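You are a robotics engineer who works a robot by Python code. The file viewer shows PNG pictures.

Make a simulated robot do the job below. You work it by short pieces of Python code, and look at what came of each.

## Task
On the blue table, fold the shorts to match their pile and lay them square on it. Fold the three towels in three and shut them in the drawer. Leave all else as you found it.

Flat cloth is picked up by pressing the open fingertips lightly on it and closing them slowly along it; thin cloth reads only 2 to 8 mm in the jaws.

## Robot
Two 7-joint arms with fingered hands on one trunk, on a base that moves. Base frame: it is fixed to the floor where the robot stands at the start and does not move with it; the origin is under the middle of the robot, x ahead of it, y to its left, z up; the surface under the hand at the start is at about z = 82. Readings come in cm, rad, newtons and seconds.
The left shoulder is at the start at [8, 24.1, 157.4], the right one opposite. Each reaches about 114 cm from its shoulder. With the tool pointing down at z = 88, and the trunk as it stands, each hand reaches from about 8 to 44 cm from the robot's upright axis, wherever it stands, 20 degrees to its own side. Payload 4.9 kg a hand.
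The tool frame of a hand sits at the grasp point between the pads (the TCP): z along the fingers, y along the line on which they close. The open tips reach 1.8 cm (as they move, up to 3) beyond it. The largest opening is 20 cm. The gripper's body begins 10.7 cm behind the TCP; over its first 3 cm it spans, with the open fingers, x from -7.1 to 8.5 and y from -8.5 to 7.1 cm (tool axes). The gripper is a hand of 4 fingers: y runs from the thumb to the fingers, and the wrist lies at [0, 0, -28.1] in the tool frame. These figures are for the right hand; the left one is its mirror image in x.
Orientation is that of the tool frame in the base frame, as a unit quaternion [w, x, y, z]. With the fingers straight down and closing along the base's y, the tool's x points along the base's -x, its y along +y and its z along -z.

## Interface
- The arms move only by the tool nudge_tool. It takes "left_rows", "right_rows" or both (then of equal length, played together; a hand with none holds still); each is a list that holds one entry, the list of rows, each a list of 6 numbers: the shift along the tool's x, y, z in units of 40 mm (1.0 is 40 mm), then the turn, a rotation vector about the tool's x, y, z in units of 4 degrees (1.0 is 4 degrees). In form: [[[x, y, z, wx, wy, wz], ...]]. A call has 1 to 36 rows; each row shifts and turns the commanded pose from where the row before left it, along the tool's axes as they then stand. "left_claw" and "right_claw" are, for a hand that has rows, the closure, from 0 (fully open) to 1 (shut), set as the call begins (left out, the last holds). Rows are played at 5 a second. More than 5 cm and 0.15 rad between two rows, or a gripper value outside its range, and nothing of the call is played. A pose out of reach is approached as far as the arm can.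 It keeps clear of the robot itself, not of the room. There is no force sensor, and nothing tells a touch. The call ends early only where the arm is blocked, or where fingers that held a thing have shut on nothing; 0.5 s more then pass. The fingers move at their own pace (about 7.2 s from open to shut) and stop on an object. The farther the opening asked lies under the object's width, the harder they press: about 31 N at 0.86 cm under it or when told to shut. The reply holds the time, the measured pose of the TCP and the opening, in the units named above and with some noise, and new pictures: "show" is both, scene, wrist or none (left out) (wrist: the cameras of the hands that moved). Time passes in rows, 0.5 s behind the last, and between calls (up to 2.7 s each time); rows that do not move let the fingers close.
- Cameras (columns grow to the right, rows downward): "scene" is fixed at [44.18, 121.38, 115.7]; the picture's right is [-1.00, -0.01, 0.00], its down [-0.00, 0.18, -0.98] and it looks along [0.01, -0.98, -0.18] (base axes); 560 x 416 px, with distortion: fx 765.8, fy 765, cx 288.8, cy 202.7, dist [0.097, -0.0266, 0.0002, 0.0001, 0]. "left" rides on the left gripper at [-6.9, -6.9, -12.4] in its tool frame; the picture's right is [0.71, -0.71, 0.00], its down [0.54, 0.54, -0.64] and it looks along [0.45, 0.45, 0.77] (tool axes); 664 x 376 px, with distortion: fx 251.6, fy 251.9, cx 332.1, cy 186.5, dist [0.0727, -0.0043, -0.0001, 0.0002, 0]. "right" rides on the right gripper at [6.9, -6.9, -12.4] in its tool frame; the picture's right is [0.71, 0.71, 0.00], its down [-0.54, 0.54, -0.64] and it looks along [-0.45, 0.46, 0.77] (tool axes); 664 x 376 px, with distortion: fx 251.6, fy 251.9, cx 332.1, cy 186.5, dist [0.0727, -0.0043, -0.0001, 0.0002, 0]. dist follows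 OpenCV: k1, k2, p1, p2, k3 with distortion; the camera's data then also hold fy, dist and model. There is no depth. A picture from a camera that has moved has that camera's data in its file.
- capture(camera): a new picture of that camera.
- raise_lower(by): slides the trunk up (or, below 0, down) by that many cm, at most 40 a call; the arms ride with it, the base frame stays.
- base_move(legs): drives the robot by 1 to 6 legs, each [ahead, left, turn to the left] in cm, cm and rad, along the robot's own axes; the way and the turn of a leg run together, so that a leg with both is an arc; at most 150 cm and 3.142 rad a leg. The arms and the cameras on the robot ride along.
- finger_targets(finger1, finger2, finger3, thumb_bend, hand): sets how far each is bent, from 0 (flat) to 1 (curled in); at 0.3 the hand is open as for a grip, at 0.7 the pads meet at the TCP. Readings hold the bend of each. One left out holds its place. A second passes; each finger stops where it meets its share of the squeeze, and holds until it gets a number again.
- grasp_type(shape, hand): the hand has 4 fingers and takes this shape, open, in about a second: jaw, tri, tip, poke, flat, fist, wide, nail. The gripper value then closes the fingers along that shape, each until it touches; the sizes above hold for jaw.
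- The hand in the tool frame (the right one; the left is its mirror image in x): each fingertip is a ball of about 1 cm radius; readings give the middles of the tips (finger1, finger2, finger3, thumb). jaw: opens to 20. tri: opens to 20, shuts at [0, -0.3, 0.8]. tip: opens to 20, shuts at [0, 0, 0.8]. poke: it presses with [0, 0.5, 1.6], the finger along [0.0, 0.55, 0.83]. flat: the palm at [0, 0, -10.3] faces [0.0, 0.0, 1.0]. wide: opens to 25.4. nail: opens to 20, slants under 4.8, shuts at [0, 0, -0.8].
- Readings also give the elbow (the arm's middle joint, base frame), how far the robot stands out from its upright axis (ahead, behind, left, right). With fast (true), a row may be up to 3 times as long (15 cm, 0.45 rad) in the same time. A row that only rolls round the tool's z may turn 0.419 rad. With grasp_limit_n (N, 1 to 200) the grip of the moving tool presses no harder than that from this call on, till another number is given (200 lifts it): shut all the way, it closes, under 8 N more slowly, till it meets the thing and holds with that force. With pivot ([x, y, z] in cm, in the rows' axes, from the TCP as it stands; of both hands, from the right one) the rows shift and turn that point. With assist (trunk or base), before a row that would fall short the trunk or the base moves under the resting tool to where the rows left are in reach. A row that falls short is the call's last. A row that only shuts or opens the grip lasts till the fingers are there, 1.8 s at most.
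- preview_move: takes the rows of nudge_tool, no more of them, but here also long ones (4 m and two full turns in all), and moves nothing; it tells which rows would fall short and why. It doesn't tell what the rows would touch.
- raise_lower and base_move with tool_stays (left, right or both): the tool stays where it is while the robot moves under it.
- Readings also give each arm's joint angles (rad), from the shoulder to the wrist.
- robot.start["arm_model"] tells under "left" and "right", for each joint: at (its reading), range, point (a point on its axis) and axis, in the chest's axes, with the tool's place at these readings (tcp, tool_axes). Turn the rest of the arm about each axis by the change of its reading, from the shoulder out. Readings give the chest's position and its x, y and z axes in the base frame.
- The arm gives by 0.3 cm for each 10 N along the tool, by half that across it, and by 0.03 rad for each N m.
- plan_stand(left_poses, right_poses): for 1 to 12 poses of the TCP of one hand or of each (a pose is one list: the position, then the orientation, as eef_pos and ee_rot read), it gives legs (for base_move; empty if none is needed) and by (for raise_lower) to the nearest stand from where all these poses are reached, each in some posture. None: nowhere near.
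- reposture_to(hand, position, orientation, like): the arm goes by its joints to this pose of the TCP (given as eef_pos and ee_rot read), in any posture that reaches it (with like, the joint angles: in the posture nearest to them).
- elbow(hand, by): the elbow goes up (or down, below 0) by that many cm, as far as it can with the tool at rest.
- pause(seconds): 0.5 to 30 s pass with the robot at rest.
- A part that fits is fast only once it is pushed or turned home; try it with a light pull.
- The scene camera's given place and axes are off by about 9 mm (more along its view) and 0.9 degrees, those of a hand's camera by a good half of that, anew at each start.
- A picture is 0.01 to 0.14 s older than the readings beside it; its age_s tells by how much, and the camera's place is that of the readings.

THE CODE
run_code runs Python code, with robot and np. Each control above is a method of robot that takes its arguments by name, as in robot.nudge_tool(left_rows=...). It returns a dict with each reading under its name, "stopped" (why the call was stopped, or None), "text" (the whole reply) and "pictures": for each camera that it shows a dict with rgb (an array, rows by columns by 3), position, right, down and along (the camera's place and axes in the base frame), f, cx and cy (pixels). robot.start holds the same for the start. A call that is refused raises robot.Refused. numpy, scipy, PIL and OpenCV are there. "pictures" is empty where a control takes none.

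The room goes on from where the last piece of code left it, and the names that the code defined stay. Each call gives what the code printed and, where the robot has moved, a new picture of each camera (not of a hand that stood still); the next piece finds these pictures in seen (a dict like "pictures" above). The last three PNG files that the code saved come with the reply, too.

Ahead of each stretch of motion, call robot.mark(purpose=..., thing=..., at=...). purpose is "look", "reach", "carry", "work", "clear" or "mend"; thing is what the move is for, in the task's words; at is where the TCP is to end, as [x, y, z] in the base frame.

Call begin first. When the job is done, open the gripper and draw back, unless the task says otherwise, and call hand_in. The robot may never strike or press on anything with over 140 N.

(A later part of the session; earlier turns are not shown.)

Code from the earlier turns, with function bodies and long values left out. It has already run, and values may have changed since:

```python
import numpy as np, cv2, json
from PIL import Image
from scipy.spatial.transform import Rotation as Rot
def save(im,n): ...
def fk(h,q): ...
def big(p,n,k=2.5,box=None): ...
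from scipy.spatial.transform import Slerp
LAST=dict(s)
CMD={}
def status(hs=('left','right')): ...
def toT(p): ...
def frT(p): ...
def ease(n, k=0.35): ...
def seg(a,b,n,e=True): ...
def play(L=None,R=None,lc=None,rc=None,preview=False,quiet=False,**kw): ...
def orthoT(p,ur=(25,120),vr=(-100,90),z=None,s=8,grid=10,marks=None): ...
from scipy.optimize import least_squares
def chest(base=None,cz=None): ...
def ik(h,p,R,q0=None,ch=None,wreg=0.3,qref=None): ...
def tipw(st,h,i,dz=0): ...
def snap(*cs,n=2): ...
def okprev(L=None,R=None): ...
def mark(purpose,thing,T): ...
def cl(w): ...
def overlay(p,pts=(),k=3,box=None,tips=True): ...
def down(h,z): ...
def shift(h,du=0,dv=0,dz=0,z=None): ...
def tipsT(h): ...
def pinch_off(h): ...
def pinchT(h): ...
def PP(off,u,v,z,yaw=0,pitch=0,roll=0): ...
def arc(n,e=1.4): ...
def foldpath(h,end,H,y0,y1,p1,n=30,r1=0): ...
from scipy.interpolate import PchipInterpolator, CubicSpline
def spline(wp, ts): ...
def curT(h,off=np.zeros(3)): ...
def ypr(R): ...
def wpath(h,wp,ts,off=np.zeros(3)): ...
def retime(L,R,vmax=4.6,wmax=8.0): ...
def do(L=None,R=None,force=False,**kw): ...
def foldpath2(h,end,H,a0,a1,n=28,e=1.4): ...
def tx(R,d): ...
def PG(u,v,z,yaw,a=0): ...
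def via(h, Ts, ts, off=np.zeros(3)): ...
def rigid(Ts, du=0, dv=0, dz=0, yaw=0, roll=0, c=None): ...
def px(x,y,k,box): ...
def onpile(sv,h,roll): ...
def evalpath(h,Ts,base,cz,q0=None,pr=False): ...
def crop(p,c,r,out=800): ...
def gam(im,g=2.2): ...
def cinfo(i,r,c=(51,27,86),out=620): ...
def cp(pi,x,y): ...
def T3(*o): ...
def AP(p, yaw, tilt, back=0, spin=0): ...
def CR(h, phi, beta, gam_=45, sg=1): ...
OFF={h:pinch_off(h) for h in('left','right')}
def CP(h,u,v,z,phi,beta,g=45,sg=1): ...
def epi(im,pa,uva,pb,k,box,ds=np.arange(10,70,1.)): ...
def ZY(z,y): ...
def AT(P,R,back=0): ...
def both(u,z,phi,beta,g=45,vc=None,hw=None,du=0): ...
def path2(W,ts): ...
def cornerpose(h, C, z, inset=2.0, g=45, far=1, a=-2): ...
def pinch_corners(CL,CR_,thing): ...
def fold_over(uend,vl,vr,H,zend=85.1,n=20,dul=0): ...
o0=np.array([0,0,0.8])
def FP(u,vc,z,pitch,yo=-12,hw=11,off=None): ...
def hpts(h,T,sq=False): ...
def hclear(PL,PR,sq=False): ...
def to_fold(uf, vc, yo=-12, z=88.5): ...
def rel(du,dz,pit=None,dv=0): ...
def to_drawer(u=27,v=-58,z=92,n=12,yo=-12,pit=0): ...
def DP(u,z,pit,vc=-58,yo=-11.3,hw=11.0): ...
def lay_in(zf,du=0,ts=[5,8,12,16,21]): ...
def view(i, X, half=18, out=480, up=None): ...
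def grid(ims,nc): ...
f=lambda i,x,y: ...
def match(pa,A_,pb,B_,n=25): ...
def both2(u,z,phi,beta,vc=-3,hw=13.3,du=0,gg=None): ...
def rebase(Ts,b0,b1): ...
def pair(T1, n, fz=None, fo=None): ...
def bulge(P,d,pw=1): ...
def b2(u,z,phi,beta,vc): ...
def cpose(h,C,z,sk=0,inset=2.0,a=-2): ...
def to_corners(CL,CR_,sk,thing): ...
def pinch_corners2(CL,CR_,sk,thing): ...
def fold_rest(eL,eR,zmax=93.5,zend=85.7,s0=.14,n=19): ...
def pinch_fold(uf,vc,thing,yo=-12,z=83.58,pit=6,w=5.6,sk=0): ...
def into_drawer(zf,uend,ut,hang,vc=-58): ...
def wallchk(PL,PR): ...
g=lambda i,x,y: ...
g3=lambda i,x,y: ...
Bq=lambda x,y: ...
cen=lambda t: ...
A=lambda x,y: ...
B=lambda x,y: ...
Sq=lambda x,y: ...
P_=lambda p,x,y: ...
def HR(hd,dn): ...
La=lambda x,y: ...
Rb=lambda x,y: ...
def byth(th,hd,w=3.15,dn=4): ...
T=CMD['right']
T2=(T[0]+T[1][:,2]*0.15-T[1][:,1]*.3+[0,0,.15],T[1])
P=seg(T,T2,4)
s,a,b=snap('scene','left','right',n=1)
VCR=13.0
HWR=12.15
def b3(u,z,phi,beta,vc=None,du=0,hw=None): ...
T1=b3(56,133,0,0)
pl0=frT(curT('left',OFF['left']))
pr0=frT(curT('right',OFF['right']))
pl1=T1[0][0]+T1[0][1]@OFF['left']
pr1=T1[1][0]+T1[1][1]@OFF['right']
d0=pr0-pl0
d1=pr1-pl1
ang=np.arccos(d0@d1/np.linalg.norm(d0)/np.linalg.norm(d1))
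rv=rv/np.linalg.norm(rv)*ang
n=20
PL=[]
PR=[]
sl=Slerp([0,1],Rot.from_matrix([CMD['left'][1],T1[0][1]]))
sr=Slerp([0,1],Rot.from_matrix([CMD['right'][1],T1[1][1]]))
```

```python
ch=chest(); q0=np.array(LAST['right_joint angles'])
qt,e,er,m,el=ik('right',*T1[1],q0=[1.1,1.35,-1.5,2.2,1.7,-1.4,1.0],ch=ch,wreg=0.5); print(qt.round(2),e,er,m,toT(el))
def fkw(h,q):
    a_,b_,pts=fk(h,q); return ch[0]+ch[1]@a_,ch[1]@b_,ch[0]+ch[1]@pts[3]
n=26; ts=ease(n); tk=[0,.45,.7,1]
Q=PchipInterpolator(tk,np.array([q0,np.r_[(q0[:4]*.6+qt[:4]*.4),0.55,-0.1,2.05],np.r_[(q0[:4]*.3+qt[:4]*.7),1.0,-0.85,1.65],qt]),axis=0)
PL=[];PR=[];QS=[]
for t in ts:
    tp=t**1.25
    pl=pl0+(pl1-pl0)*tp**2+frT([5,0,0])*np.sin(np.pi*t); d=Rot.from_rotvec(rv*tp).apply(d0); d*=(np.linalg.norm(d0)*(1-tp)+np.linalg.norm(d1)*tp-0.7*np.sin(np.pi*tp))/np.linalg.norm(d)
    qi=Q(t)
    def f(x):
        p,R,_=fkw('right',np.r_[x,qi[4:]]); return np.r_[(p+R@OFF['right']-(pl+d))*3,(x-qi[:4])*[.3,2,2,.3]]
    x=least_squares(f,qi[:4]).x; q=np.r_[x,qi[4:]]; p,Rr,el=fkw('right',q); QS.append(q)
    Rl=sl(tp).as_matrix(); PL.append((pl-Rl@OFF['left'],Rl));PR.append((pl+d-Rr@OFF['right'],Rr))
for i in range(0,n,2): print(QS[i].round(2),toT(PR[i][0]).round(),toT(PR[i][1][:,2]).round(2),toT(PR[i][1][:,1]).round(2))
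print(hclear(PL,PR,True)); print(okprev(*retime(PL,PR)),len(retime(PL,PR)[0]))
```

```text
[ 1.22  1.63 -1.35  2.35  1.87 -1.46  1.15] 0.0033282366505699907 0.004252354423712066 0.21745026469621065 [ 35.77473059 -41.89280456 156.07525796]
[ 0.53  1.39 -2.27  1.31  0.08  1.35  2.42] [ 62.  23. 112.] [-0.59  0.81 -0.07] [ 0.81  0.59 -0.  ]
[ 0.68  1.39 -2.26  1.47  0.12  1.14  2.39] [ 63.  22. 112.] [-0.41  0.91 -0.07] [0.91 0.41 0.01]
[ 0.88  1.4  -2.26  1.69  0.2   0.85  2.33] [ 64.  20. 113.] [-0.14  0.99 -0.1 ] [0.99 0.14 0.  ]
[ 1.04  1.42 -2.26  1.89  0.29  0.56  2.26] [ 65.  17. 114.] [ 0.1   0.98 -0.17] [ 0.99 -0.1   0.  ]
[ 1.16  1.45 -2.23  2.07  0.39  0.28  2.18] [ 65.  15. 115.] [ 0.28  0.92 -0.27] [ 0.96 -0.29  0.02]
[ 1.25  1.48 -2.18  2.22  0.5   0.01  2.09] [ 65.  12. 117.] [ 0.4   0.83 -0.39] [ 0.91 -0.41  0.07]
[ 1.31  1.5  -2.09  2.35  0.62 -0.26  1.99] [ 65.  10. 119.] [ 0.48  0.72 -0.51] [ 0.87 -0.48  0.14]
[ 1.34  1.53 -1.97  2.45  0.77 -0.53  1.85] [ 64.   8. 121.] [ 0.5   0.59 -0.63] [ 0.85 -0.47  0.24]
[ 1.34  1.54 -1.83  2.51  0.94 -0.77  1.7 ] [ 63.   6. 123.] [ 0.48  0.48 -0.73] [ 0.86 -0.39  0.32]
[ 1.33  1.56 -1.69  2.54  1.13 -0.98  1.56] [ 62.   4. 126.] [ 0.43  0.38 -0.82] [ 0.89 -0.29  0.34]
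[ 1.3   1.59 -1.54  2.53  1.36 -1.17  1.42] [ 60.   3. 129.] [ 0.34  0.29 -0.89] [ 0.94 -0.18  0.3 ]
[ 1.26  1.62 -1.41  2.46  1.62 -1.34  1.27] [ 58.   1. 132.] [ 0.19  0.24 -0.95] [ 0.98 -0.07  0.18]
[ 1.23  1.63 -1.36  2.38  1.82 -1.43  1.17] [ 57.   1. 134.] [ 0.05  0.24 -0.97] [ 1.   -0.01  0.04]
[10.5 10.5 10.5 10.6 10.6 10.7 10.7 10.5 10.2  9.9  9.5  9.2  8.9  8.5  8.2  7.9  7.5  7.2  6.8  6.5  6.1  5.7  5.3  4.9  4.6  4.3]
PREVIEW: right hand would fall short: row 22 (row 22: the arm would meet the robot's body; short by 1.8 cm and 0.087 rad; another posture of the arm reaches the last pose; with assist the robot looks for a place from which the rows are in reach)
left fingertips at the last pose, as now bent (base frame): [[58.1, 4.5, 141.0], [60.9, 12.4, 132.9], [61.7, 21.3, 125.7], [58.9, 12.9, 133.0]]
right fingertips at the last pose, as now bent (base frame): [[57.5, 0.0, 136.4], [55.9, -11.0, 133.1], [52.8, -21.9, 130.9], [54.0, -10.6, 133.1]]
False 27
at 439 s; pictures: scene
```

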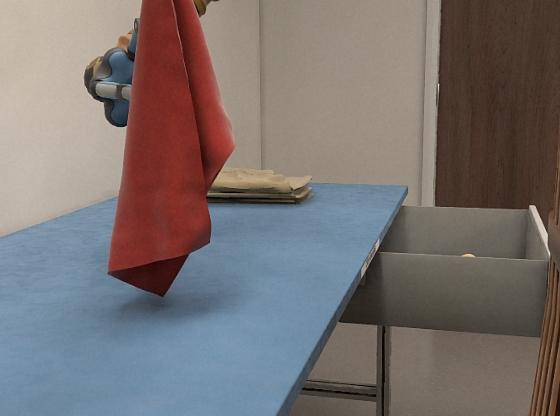

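```python
def spread(u,vc,g,bul,q5m=(0.55,1.0),n=26,z=132):
    T1=both2(u,z,0,0,vc,HWR,0,{'left':42,'right':g})
    pl1=T1[0][0]+T1[0][1]@OFF['left'];pr1=T1[1][0]+T1[1][1]@OFF['right']
    d1=pr1-pl1; rv=np.cross(d0,d1); ang=np.arccos(d0@d1/np.linalg.norm(d0)/np.linalg.norm(d1)); rv=rv/np.linalg.norm(rv)*ang
    sl=Slerp([0,1],Rot.from_matrix([CMD['left'][1],T1[0][1]]))
    qt,e,er,m,el=ik('right',*T1[1],q0=[1.1,1.35,-1.5,2.2,1.7,-1.4,1.0],ch=ch,wreg=0.5)
    Q=PchipInterpolator([0,.45,.7,1],np.array([q0,np.r_[(q0[:4]*.6+qt[:4]*.4),q5m[0],-0.1,2.05],np.r_[(q0[:4]*.3+qt[:4]*.7),q5m[1],-0.85,1.65],qt]),axis=0)
    PL=[];PR=[]
    for t in ease(n):
        tp=t**1.25
        pl=pl0+(pl1-pl0)*tp**2+frT([bul,0,0])*np.sin(np.pi*t**1.5); d=Rot.from_rotvec(rv*tp).apply(d0); d*=(np.linalg.norm(d0)*(1-tp)+np.linalg.norm(d1)*tp-0.7*np.sin(np.pi*tp))/np.linalg.norm(d)
        qi=Q(t)
        def f(x):
            p,R,_=fkw('right',np.r_[x,qi[4:]]); return np.r_[(p+R@OFF['right']-(pl+d))*3,(x-qi[:4])*[.3,2,2,.3]]
        q=np.r_[least_squares(f,qi[:4]).x,qi[4:]]; p,Rr,el=fkw('right',q)
        Rl=sl(tp).as_matrix(); PL.append((pl-Rl@OFF['left'],Rl));PR.append((pl+d-Rr@OFF['right'],Rr))
    return PL,PR,qt
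for u,vc,g,bul in[(56,13,25,8),(58,13,25,9),(58,13,35,9),(61,13,25,8)]:
    PL,PR,qt=spread(u,vc,g,bul); print(u,vc,g,bul,qt.round(2),okprev(*retime(PL,PR)))
```

```text
PREVIEW: right hand would fall short: row 22 (row 22: the arm would meet the robot's body; short by 1.6 cm and 0.07 rad; another posture of the arm reaches the last pose; with assist the robot looks for a place from which the rows are in reach)
left fingertips at the last pose, as now bent (base frame): [[58.0, 4.5, 140.0], [60.9, 12.4, 131.9], [61.7, 21.3, 124.6], [58.9, 12.8, 132.0]]
right fingertips at the last pose, as now bent (base frame): [[57.3, -0.8, 137.5], [55.9, -11.0, 132.1], [52.9, -21.3, 127.8], [54.0, -10.6, 132.1]]
56 13 25 8 [ 1.32  1.48 -1.35  2.34  1.88 -1.41  1.03] False
PREVIEW: right hand would fall short: row 22 (row 22: the arm would meet the robot's body; short by 1.7 cm and 0.07 rad; another posture of the arm reaches the last pose; with assist the robot looks for a place from which the rows are in reach)
left fingertips at the last pose, as now bent (base frame): [[60.0, 4.1, 140.0], [62.8, 12.0, 131.9], [63.6, 20.9, 124.6], [60.8, 12.4, 132.0]]
right fingertips at the last pose, as now bent (base frame): [[59.3, -1.2, 137.5], [57.8, -11.4, 132.1], [54.9, -21.7, 127.8], [56.0, -11.0, 132.1]]
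58 13 25 9 [ 1.29  1.49 -1.36  2.29  1.88 -1.41  1.  ] False
58 13 35 9 [ 1.36  1.35 -1.34  2.26  1.92 -1.4   0.9 ] True
61 13 25 8 [ 1.25  1.5  -1.37  2.21  1.88 -1.41  0.97] True
at 439 s; pictures: scene
```

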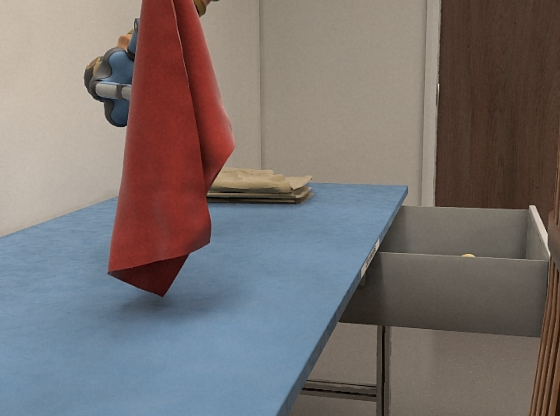

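```python
for u,g,bul in[(55,35,11),(56,35,10),(58,35,9)]:
    PL,PR,qt=spread(u,13,g,bul)
    if okprev(*retime(PL,PR)): break
print(u,hclear(PL,PR,True).min())
mark('work','red towel',PR[-1])
r=do(PL,PR)
if r:
    s,a,b=snap('scene','left','right',n=1)
    big(s,'a.png',2.5);save(np.vstack([overlay(a,[],2,None,False),overlay(b,[],2,None,False)]),'b.png')
```

```text
55 4.3
left pos [ 58.86  13.53 132.78] T [ 54.72  25.57 132.78] err [-0.24 -0.2  -0.03] rot err deg 0.4 w 0.0 q [1.025, 1.257, -1.368, 2.41, 1.665, -1.229, 1.332] elbow [57.2, 70.5, 139.4]
right pos [ 54.   -11.27 133.07] T [ 55.16   0.3  133.07] err [-0.06  0.13  0.08] rot err deg 0.3 w 0.0 q [1.45, 1.789, -1.578, 2.342, 2.175, -0.97, 0.71] elbow [15.7, -49.1, 162.1]
t 446.0 stopped None base [12.14, 20.15, -0.201] chest [12.82, 19.8, 152.46]
at 446 s; pictures: scene, right, left, a.png, b.png
```

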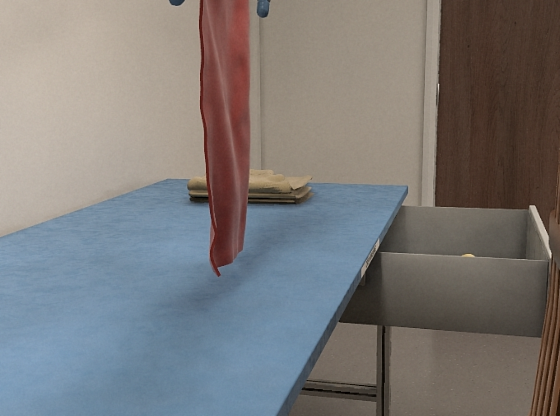

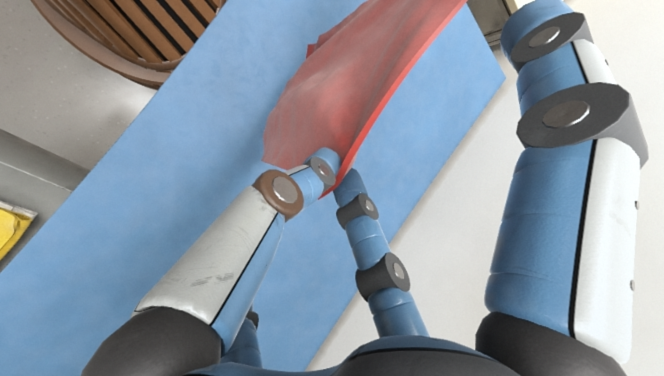

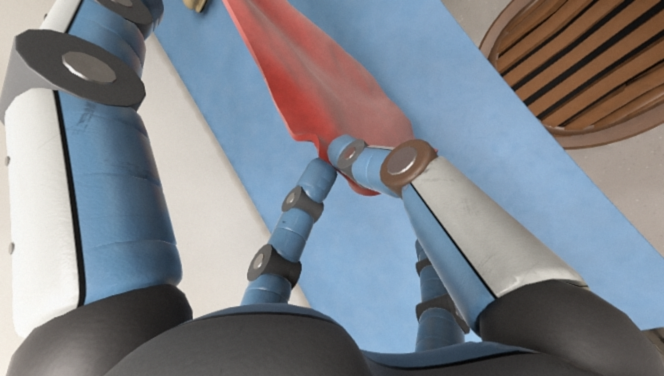

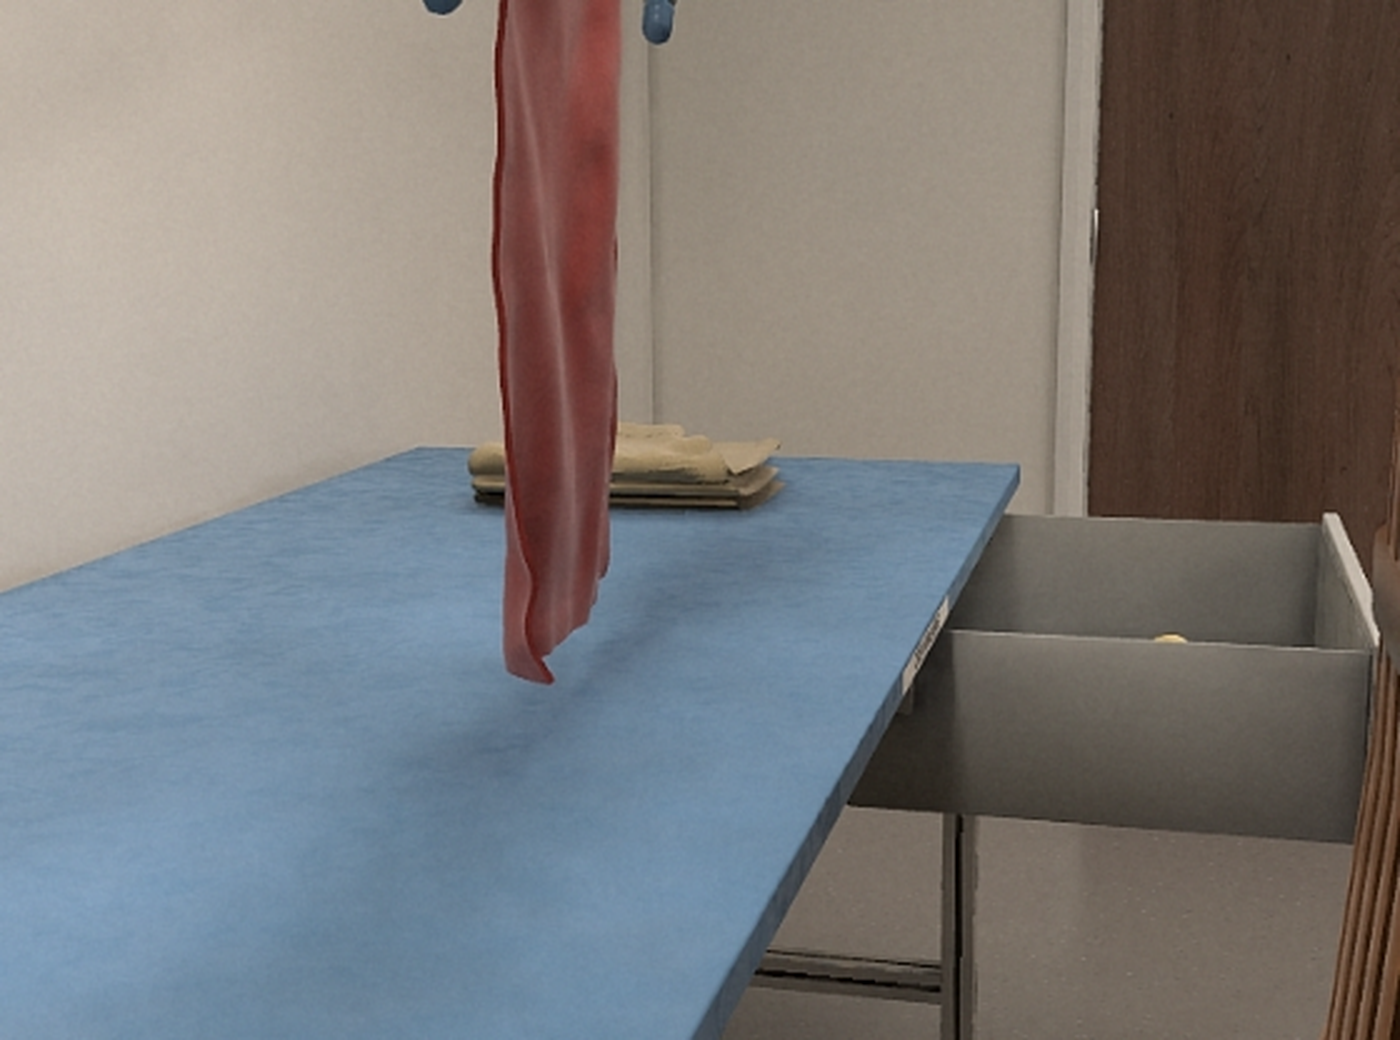

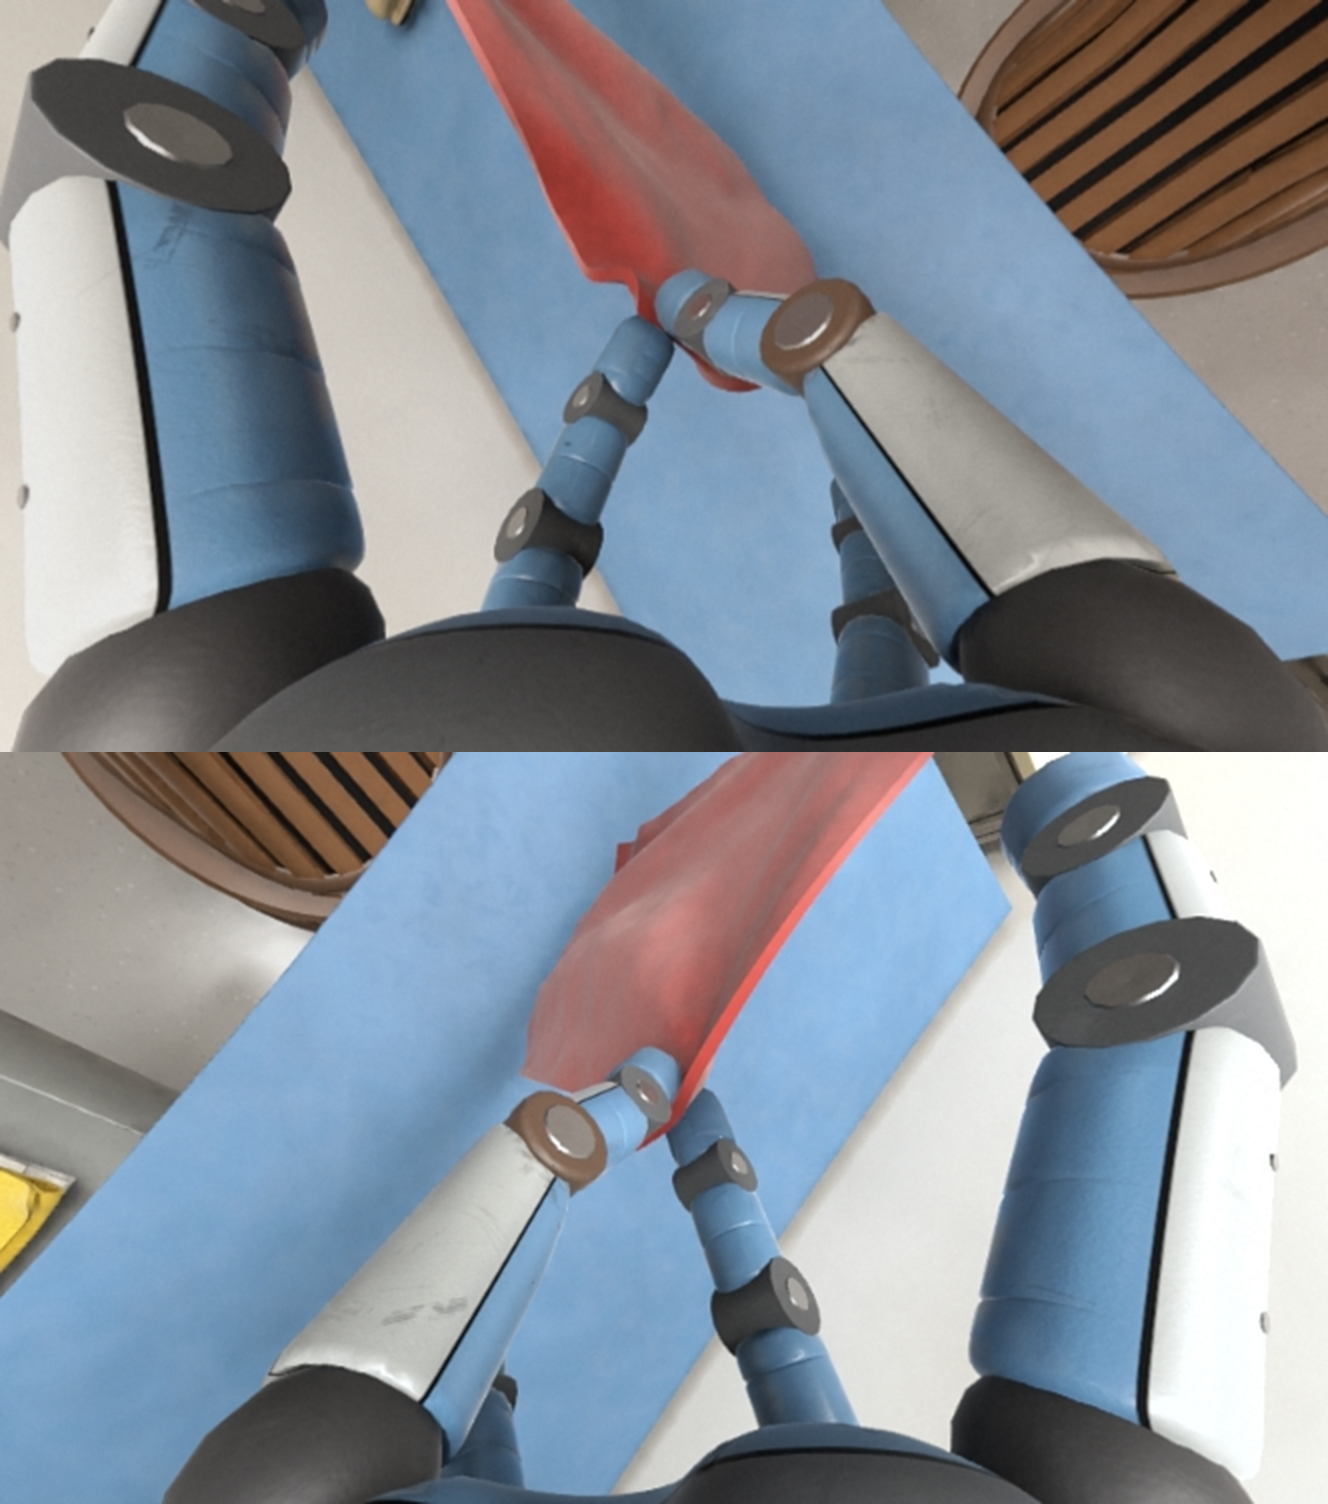

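```python
print('L',T3((s,px(552,683,2.5,(0,0))),(b,px(617,91,2,(0,0)))))
print('R',T3((s,px(606,575,2.5,(0,0))),(b,px(523,323,2,(0,0)))))
print(curT('left',OFF['left']),curT('right',OFF['right']))
s2,a2,b2_=snap('scene','left','right',n=1)
save(np.hstack([overlay(s,[],4,(170,150,290,300),False),overlay(s2,[],4,(170,150,290,300),False),overlay(a2,[],3,(230,50,430,250),False)]),'a.png')
```

```text
L (array([52.7, 25.3, 86.8]), np.float64(0.9))
R (array([58.5, -2.3, 87.3]), np.float64(4.7))
[ 55.    25.15 132.  ] [ 54.99998246   0.84998297 132.00000132]
at 449 s; pictures: a.png
```

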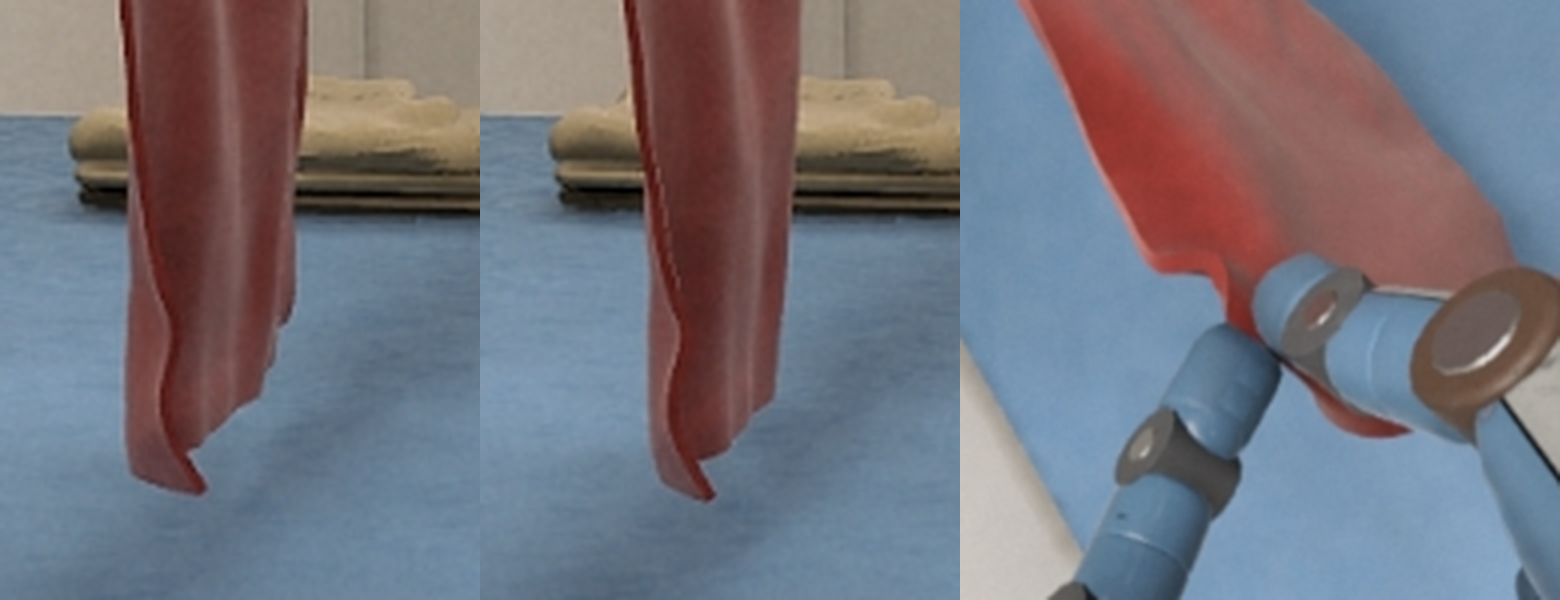

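```python
def b4(u,z,phi,beta,vc=13,du=0,g=20,hw=12.6): return both2(u,z,phi,beta,vc,hw,du,{'left':42,'right':g})
W=[b4(55,128.6,0,0,du=1.8,g=35),b4(57.3,125.3,-8,-6,du=1.6,g=35),b4(63.7,119.5,-20,-14,du=.8,g=32),b4(76,108,-22,-12,g=26),b4(86.5,97.5,-8,3),b4(89.7,94,8,14)]
PL,PR=path2(W,[5,8,13,20,27,31])
print(hclear(PL,PR,True).min(),evalpath('left',PL[::2],None,None),evalpath('right',PR[::2],None,None))
mark('work','red towel',PR[-1])
r=do(PL,PR)
if r:
    s,a,b=snap('scene','left','right',n=2)
    big(s,'a.png',5,(0,150,300,340))
    save(np.hstack([orthoT(a,(48,98),(-10,40),82.4,14,5),orthoT(b,(48,98),(-10,40),82.4,14,5)]),'b.png')
    save(orthoT(s,(48,98),(-10,40),82.4,14,5),'c.png')
```

```text
4.6 (np.float64(0.17), np.float64(0.0)) (np.float64(0.19), np.float64(0.0))
left pos [93.39  6.58 94.65] T [89.94 26.01 94.65] err [ 0.13 -0.28 -0.16] rot err deg 0.3 w 0.0 q [0.213, 1.058, -1.29, 0.48, 1.845, -1.286, -0.122] elbow [64.6, 38.3, 131.4]
right pos [ 88.08 -18.83  95.08] T [90.07  0.05 95.08] err [-0.01  0.   -0.02] rot err deg 0.3 w 0.0 q [0.485, 1.292, -1.894, 0.78, 1.99, -1.168, 0.115] elbow [50.7, -29.3, 138.8]
t 455.6 stopped None base [12.15, 20.15, -0.201] chest [13.28, 19.63, 152.37]
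at 456 s; pictures: scene, right, left, a.png, b.png, c.png
```

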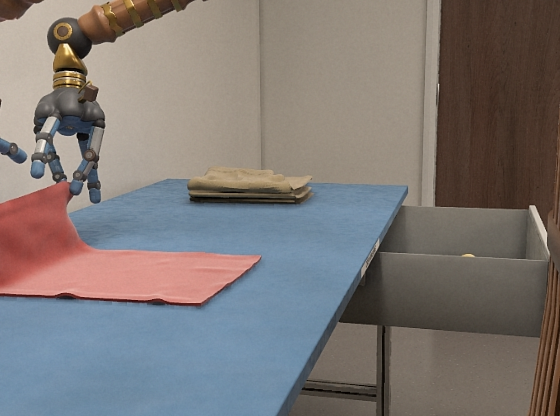

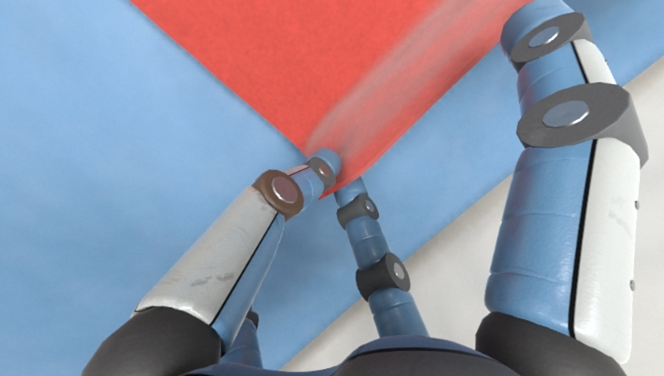

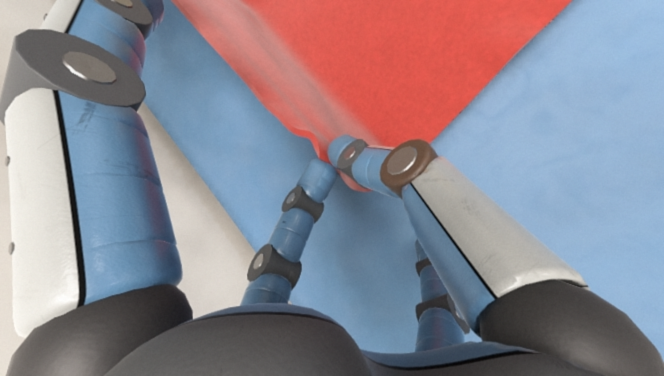

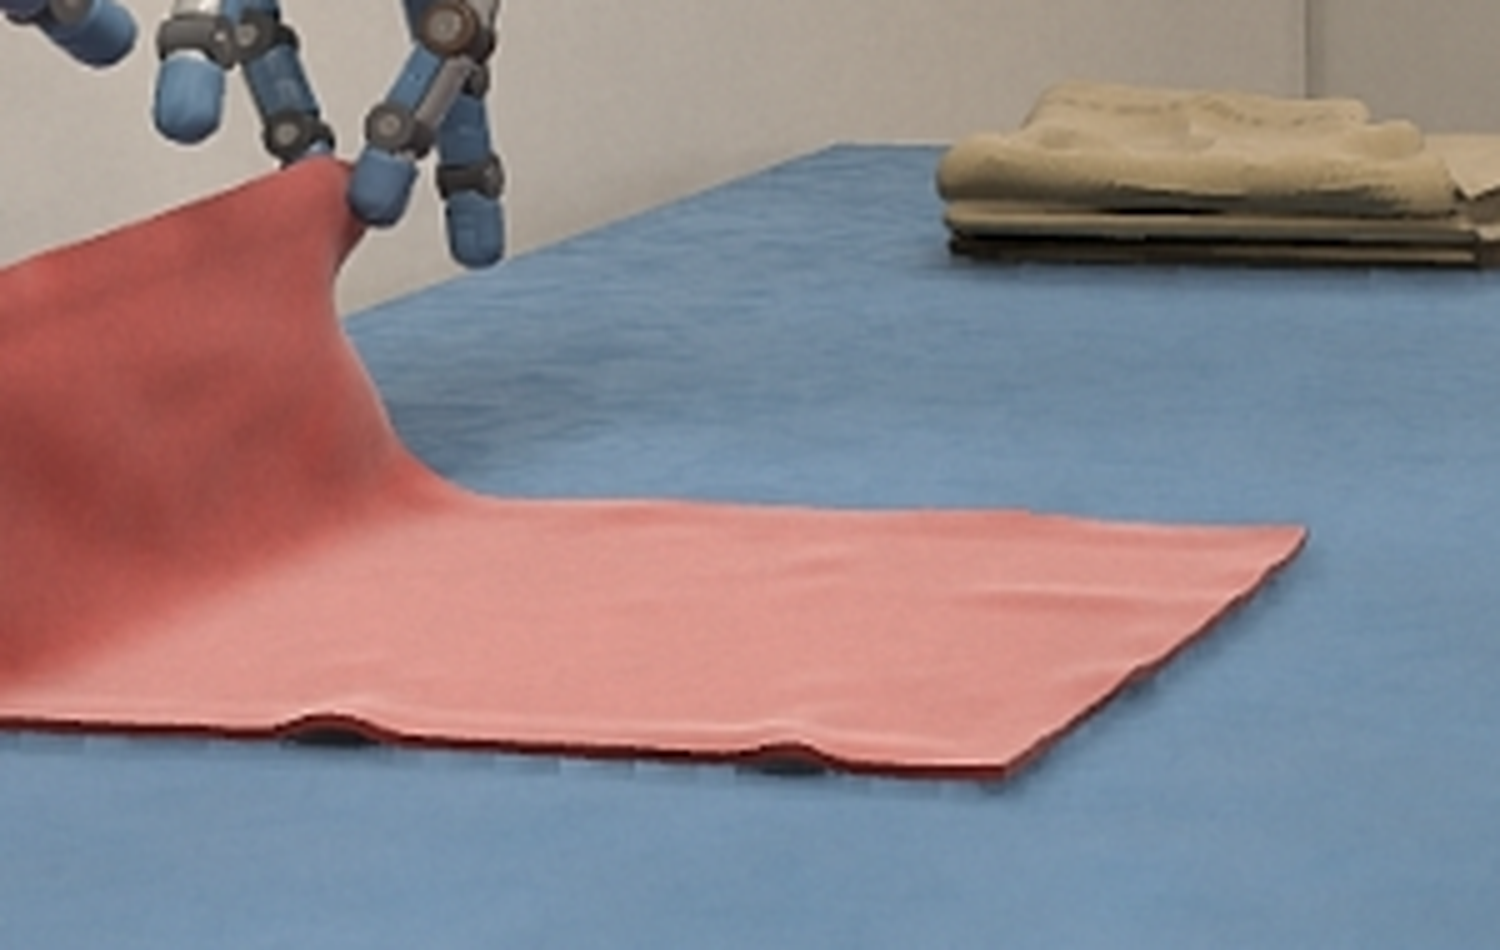

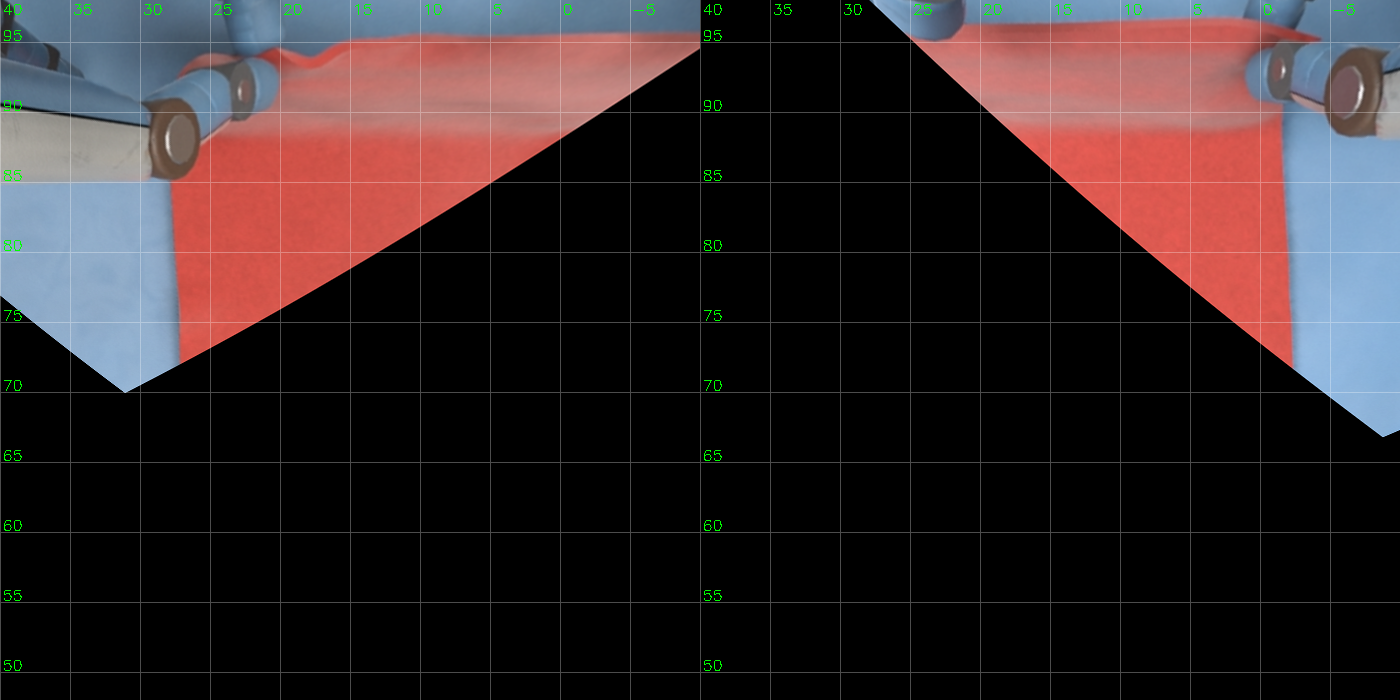

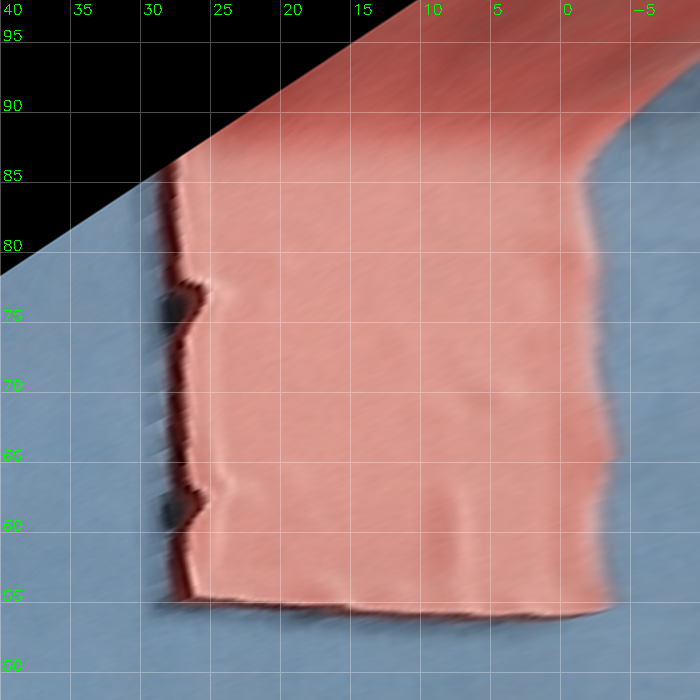

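```python
import inspect
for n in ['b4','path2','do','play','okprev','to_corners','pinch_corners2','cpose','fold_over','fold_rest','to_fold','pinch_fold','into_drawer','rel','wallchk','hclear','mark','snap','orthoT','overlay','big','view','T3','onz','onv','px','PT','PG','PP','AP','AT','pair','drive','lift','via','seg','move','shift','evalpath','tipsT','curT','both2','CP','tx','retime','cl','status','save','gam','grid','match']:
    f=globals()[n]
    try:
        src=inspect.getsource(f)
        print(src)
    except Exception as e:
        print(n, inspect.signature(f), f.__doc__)
status()
```

```text
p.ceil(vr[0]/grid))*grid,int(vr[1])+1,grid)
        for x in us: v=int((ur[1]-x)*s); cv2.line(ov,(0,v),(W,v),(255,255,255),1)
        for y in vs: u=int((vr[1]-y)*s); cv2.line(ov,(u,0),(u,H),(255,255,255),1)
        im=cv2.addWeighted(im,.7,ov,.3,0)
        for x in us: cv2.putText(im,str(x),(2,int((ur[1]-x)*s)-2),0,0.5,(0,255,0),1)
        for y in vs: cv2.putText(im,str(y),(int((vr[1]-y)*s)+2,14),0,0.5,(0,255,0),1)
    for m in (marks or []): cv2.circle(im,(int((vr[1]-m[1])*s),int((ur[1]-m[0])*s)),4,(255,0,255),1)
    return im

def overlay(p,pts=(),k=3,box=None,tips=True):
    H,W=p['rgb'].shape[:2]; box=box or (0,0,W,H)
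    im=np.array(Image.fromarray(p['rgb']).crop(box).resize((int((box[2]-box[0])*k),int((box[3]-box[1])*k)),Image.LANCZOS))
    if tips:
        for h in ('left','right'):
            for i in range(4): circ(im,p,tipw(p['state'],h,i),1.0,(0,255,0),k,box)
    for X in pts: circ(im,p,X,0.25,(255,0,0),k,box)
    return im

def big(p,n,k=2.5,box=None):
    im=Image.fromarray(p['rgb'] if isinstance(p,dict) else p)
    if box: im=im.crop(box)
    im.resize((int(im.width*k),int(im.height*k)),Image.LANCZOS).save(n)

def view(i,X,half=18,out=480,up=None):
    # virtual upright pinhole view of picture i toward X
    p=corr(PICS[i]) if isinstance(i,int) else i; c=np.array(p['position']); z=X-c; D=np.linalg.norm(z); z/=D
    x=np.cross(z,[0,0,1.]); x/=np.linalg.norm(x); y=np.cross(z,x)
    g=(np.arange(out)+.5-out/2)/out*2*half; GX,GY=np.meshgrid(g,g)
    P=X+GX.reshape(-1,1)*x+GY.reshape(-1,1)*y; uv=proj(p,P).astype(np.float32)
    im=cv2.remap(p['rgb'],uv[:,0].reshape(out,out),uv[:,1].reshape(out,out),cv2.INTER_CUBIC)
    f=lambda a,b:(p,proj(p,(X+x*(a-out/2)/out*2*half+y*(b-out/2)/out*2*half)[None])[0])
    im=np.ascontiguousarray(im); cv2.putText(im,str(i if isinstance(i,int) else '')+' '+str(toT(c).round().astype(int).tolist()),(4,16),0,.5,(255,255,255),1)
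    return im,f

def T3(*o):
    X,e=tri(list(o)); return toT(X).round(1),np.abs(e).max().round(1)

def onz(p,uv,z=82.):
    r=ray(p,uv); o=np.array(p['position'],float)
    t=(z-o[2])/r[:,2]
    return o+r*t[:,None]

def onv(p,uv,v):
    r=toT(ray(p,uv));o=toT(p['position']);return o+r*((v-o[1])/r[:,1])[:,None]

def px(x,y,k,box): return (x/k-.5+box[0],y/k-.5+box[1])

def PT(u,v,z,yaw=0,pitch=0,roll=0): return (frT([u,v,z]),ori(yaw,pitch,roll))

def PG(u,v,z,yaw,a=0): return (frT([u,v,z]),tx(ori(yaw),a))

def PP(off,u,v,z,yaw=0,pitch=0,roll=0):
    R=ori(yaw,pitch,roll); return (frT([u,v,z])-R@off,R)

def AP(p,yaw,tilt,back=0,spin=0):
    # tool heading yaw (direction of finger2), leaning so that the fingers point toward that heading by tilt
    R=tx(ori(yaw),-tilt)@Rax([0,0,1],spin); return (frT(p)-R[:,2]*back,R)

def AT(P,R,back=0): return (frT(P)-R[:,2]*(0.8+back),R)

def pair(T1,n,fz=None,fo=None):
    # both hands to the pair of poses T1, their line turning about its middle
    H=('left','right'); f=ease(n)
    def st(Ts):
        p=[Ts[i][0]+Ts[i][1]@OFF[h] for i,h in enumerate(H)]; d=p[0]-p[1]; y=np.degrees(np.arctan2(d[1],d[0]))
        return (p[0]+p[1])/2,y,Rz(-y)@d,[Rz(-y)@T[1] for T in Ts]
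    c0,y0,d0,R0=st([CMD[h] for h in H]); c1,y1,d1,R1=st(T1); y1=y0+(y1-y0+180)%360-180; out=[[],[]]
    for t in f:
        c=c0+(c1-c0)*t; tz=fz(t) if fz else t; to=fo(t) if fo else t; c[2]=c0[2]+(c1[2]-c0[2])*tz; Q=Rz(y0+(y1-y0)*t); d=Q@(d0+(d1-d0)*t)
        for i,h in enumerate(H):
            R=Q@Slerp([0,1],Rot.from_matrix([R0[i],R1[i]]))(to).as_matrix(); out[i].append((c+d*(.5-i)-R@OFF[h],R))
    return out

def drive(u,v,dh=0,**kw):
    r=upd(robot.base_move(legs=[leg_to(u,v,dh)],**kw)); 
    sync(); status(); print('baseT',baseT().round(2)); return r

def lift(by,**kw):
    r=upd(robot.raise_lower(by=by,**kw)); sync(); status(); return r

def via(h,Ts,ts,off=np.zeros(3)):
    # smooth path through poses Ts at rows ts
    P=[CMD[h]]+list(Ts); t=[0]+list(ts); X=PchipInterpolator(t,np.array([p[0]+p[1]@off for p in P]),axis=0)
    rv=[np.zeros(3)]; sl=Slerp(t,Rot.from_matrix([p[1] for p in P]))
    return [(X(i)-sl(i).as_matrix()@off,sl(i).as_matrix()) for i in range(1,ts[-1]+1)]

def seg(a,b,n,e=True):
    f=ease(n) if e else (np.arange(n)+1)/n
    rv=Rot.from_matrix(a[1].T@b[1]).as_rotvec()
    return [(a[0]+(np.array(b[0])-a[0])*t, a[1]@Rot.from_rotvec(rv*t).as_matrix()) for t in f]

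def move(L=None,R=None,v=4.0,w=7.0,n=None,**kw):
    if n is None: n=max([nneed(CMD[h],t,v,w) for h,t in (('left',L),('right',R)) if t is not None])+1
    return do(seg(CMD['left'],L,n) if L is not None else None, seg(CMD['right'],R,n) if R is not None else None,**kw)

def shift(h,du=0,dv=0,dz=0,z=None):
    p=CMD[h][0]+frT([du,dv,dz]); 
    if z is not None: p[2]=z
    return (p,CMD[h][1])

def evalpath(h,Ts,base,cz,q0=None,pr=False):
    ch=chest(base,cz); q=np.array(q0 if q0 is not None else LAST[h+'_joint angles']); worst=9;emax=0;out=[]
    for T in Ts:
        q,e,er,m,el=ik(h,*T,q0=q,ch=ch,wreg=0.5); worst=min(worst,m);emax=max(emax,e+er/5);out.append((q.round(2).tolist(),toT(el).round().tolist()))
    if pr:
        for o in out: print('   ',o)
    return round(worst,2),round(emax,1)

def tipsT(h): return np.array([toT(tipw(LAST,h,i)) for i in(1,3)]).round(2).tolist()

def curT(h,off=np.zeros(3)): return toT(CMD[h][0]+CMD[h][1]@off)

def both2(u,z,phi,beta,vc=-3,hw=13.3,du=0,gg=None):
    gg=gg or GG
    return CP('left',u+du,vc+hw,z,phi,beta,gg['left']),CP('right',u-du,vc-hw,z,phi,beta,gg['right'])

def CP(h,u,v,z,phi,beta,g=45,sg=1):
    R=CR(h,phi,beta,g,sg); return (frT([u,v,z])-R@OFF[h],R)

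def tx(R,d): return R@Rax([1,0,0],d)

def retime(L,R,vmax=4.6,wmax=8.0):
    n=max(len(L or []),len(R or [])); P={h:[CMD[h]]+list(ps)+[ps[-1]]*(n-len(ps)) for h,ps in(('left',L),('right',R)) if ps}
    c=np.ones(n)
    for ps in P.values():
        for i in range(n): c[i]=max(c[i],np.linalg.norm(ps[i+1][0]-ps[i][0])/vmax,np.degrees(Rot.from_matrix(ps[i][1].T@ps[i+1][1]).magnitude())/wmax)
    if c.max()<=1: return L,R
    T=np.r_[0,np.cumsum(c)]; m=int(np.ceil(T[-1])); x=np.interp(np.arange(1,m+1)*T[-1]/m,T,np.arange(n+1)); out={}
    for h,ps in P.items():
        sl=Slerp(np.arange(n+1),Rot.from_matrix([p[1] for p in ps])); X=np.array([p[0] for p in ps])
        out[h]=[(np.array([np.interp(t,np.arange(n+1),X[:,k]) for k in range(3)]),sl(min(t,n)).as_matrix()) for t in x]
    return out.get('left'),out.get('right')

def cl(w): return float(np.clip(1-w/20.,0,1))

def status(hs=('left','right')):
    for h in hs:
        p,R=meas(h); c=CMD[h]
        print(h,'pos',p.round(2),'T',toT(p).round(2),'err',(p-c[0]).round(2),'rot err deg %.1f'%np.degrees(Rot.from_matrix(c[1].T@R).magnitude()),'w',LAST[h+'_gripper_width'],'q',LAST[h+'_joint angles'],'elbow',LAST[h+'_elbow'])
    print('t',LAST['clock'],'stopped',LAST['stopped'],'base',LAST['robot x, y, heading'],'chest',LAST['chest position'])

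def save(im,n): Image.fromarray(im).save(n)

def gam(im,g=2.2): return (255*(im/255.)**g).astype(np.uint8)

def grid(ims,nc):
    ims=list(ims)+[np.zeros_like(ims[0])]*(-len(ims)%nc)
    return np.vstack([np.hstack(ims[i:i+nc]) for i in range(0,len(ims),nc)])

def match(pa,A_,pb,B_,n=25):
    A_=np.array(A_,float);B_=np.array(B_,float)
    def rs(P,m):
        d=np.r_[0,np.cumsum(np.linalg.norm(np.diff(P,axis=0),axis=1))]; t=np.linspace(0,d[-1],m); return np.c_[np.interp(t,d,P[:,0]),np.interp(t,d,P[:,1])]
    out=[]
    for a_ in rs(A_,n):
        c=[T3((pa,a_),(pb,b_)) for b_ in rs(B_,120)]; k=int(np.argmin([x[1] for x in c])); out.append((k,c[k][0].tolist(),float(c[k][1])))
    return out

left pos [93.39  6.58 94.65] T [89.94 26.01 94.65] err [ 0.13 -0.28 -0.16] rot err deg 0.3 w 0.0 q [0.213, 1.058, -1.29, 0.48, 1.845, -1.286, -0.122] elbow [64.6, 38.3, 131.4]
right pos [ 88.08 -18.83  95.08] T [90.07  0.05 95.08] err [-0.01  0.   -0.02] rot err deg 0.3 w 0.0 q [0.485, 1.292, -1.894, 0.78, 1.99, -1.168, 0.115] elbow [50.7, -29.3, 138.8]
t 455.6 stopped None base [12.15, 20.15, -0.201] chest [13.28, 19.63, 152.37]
at 456 s; pictures: none, as the robot has not moved
```

```python
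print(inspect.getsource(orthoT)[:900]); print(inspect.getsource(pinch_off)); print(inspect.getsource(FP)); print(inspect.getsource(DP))
ps=snap('scene','left','right',n=4)
print(type(ps))
```

```text
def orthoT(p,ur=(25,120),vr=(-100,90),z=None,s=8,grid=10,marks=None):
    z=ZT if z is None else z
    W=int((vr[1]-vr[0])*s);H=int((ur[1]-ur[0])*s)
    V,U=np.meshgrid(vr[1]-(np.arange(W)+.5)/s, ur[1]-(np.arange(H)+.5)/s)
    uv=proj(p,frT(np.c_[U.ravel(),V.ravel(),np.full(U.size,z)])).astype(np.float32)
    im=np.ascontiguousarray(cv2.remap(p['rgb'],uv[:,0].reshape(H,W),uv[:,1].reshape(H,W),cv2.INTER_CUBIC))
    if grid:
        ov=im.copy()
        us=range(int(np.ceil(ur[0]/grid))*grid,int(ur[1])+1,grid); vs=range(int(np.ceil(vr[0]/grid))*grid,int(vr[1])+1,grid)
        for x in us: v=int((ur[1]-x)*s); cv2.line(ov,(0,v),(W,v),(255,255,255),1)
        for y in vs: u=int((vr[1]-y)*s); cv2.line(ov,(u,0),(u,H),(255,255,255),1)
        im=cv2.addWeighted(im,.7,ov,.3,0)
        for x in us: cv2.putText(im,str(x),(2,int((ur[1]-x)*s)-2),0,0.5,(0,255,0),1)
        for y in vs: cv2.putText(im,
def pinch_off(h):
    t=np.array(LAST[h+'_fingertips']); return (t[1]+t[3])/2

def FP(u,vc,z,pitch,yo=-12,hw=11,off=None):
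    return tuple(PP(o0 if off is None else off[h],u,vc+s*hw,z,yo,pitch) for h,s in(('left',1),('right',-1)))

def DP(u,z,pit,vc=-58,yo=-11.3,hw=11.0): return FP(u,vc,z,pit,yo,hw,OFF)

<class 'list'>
at 456 s; pictures: none, as the robot has not moved
```

```python
s,a,b=ps
big(s,'a.png',2.2)
save(np.hstack([np.array(Image.fromarray(a['rgb']).resize((996,564))),np.array(Image.fromarray(b['rgb']).resize((996,564)))]),'b.png')
save(np.hstack([orthoT(p,(45,100),(-12,38),82.3,10,5) for p in (s,a,b)]),'c.png')
print(curT('left',OFF['left']),curT('right',OFF['right']))
```

```text
[89.7 25.6 94. ] [89.7  0.4 94. ]
at 456 s; pictures: a.png, b.png, c.png
```

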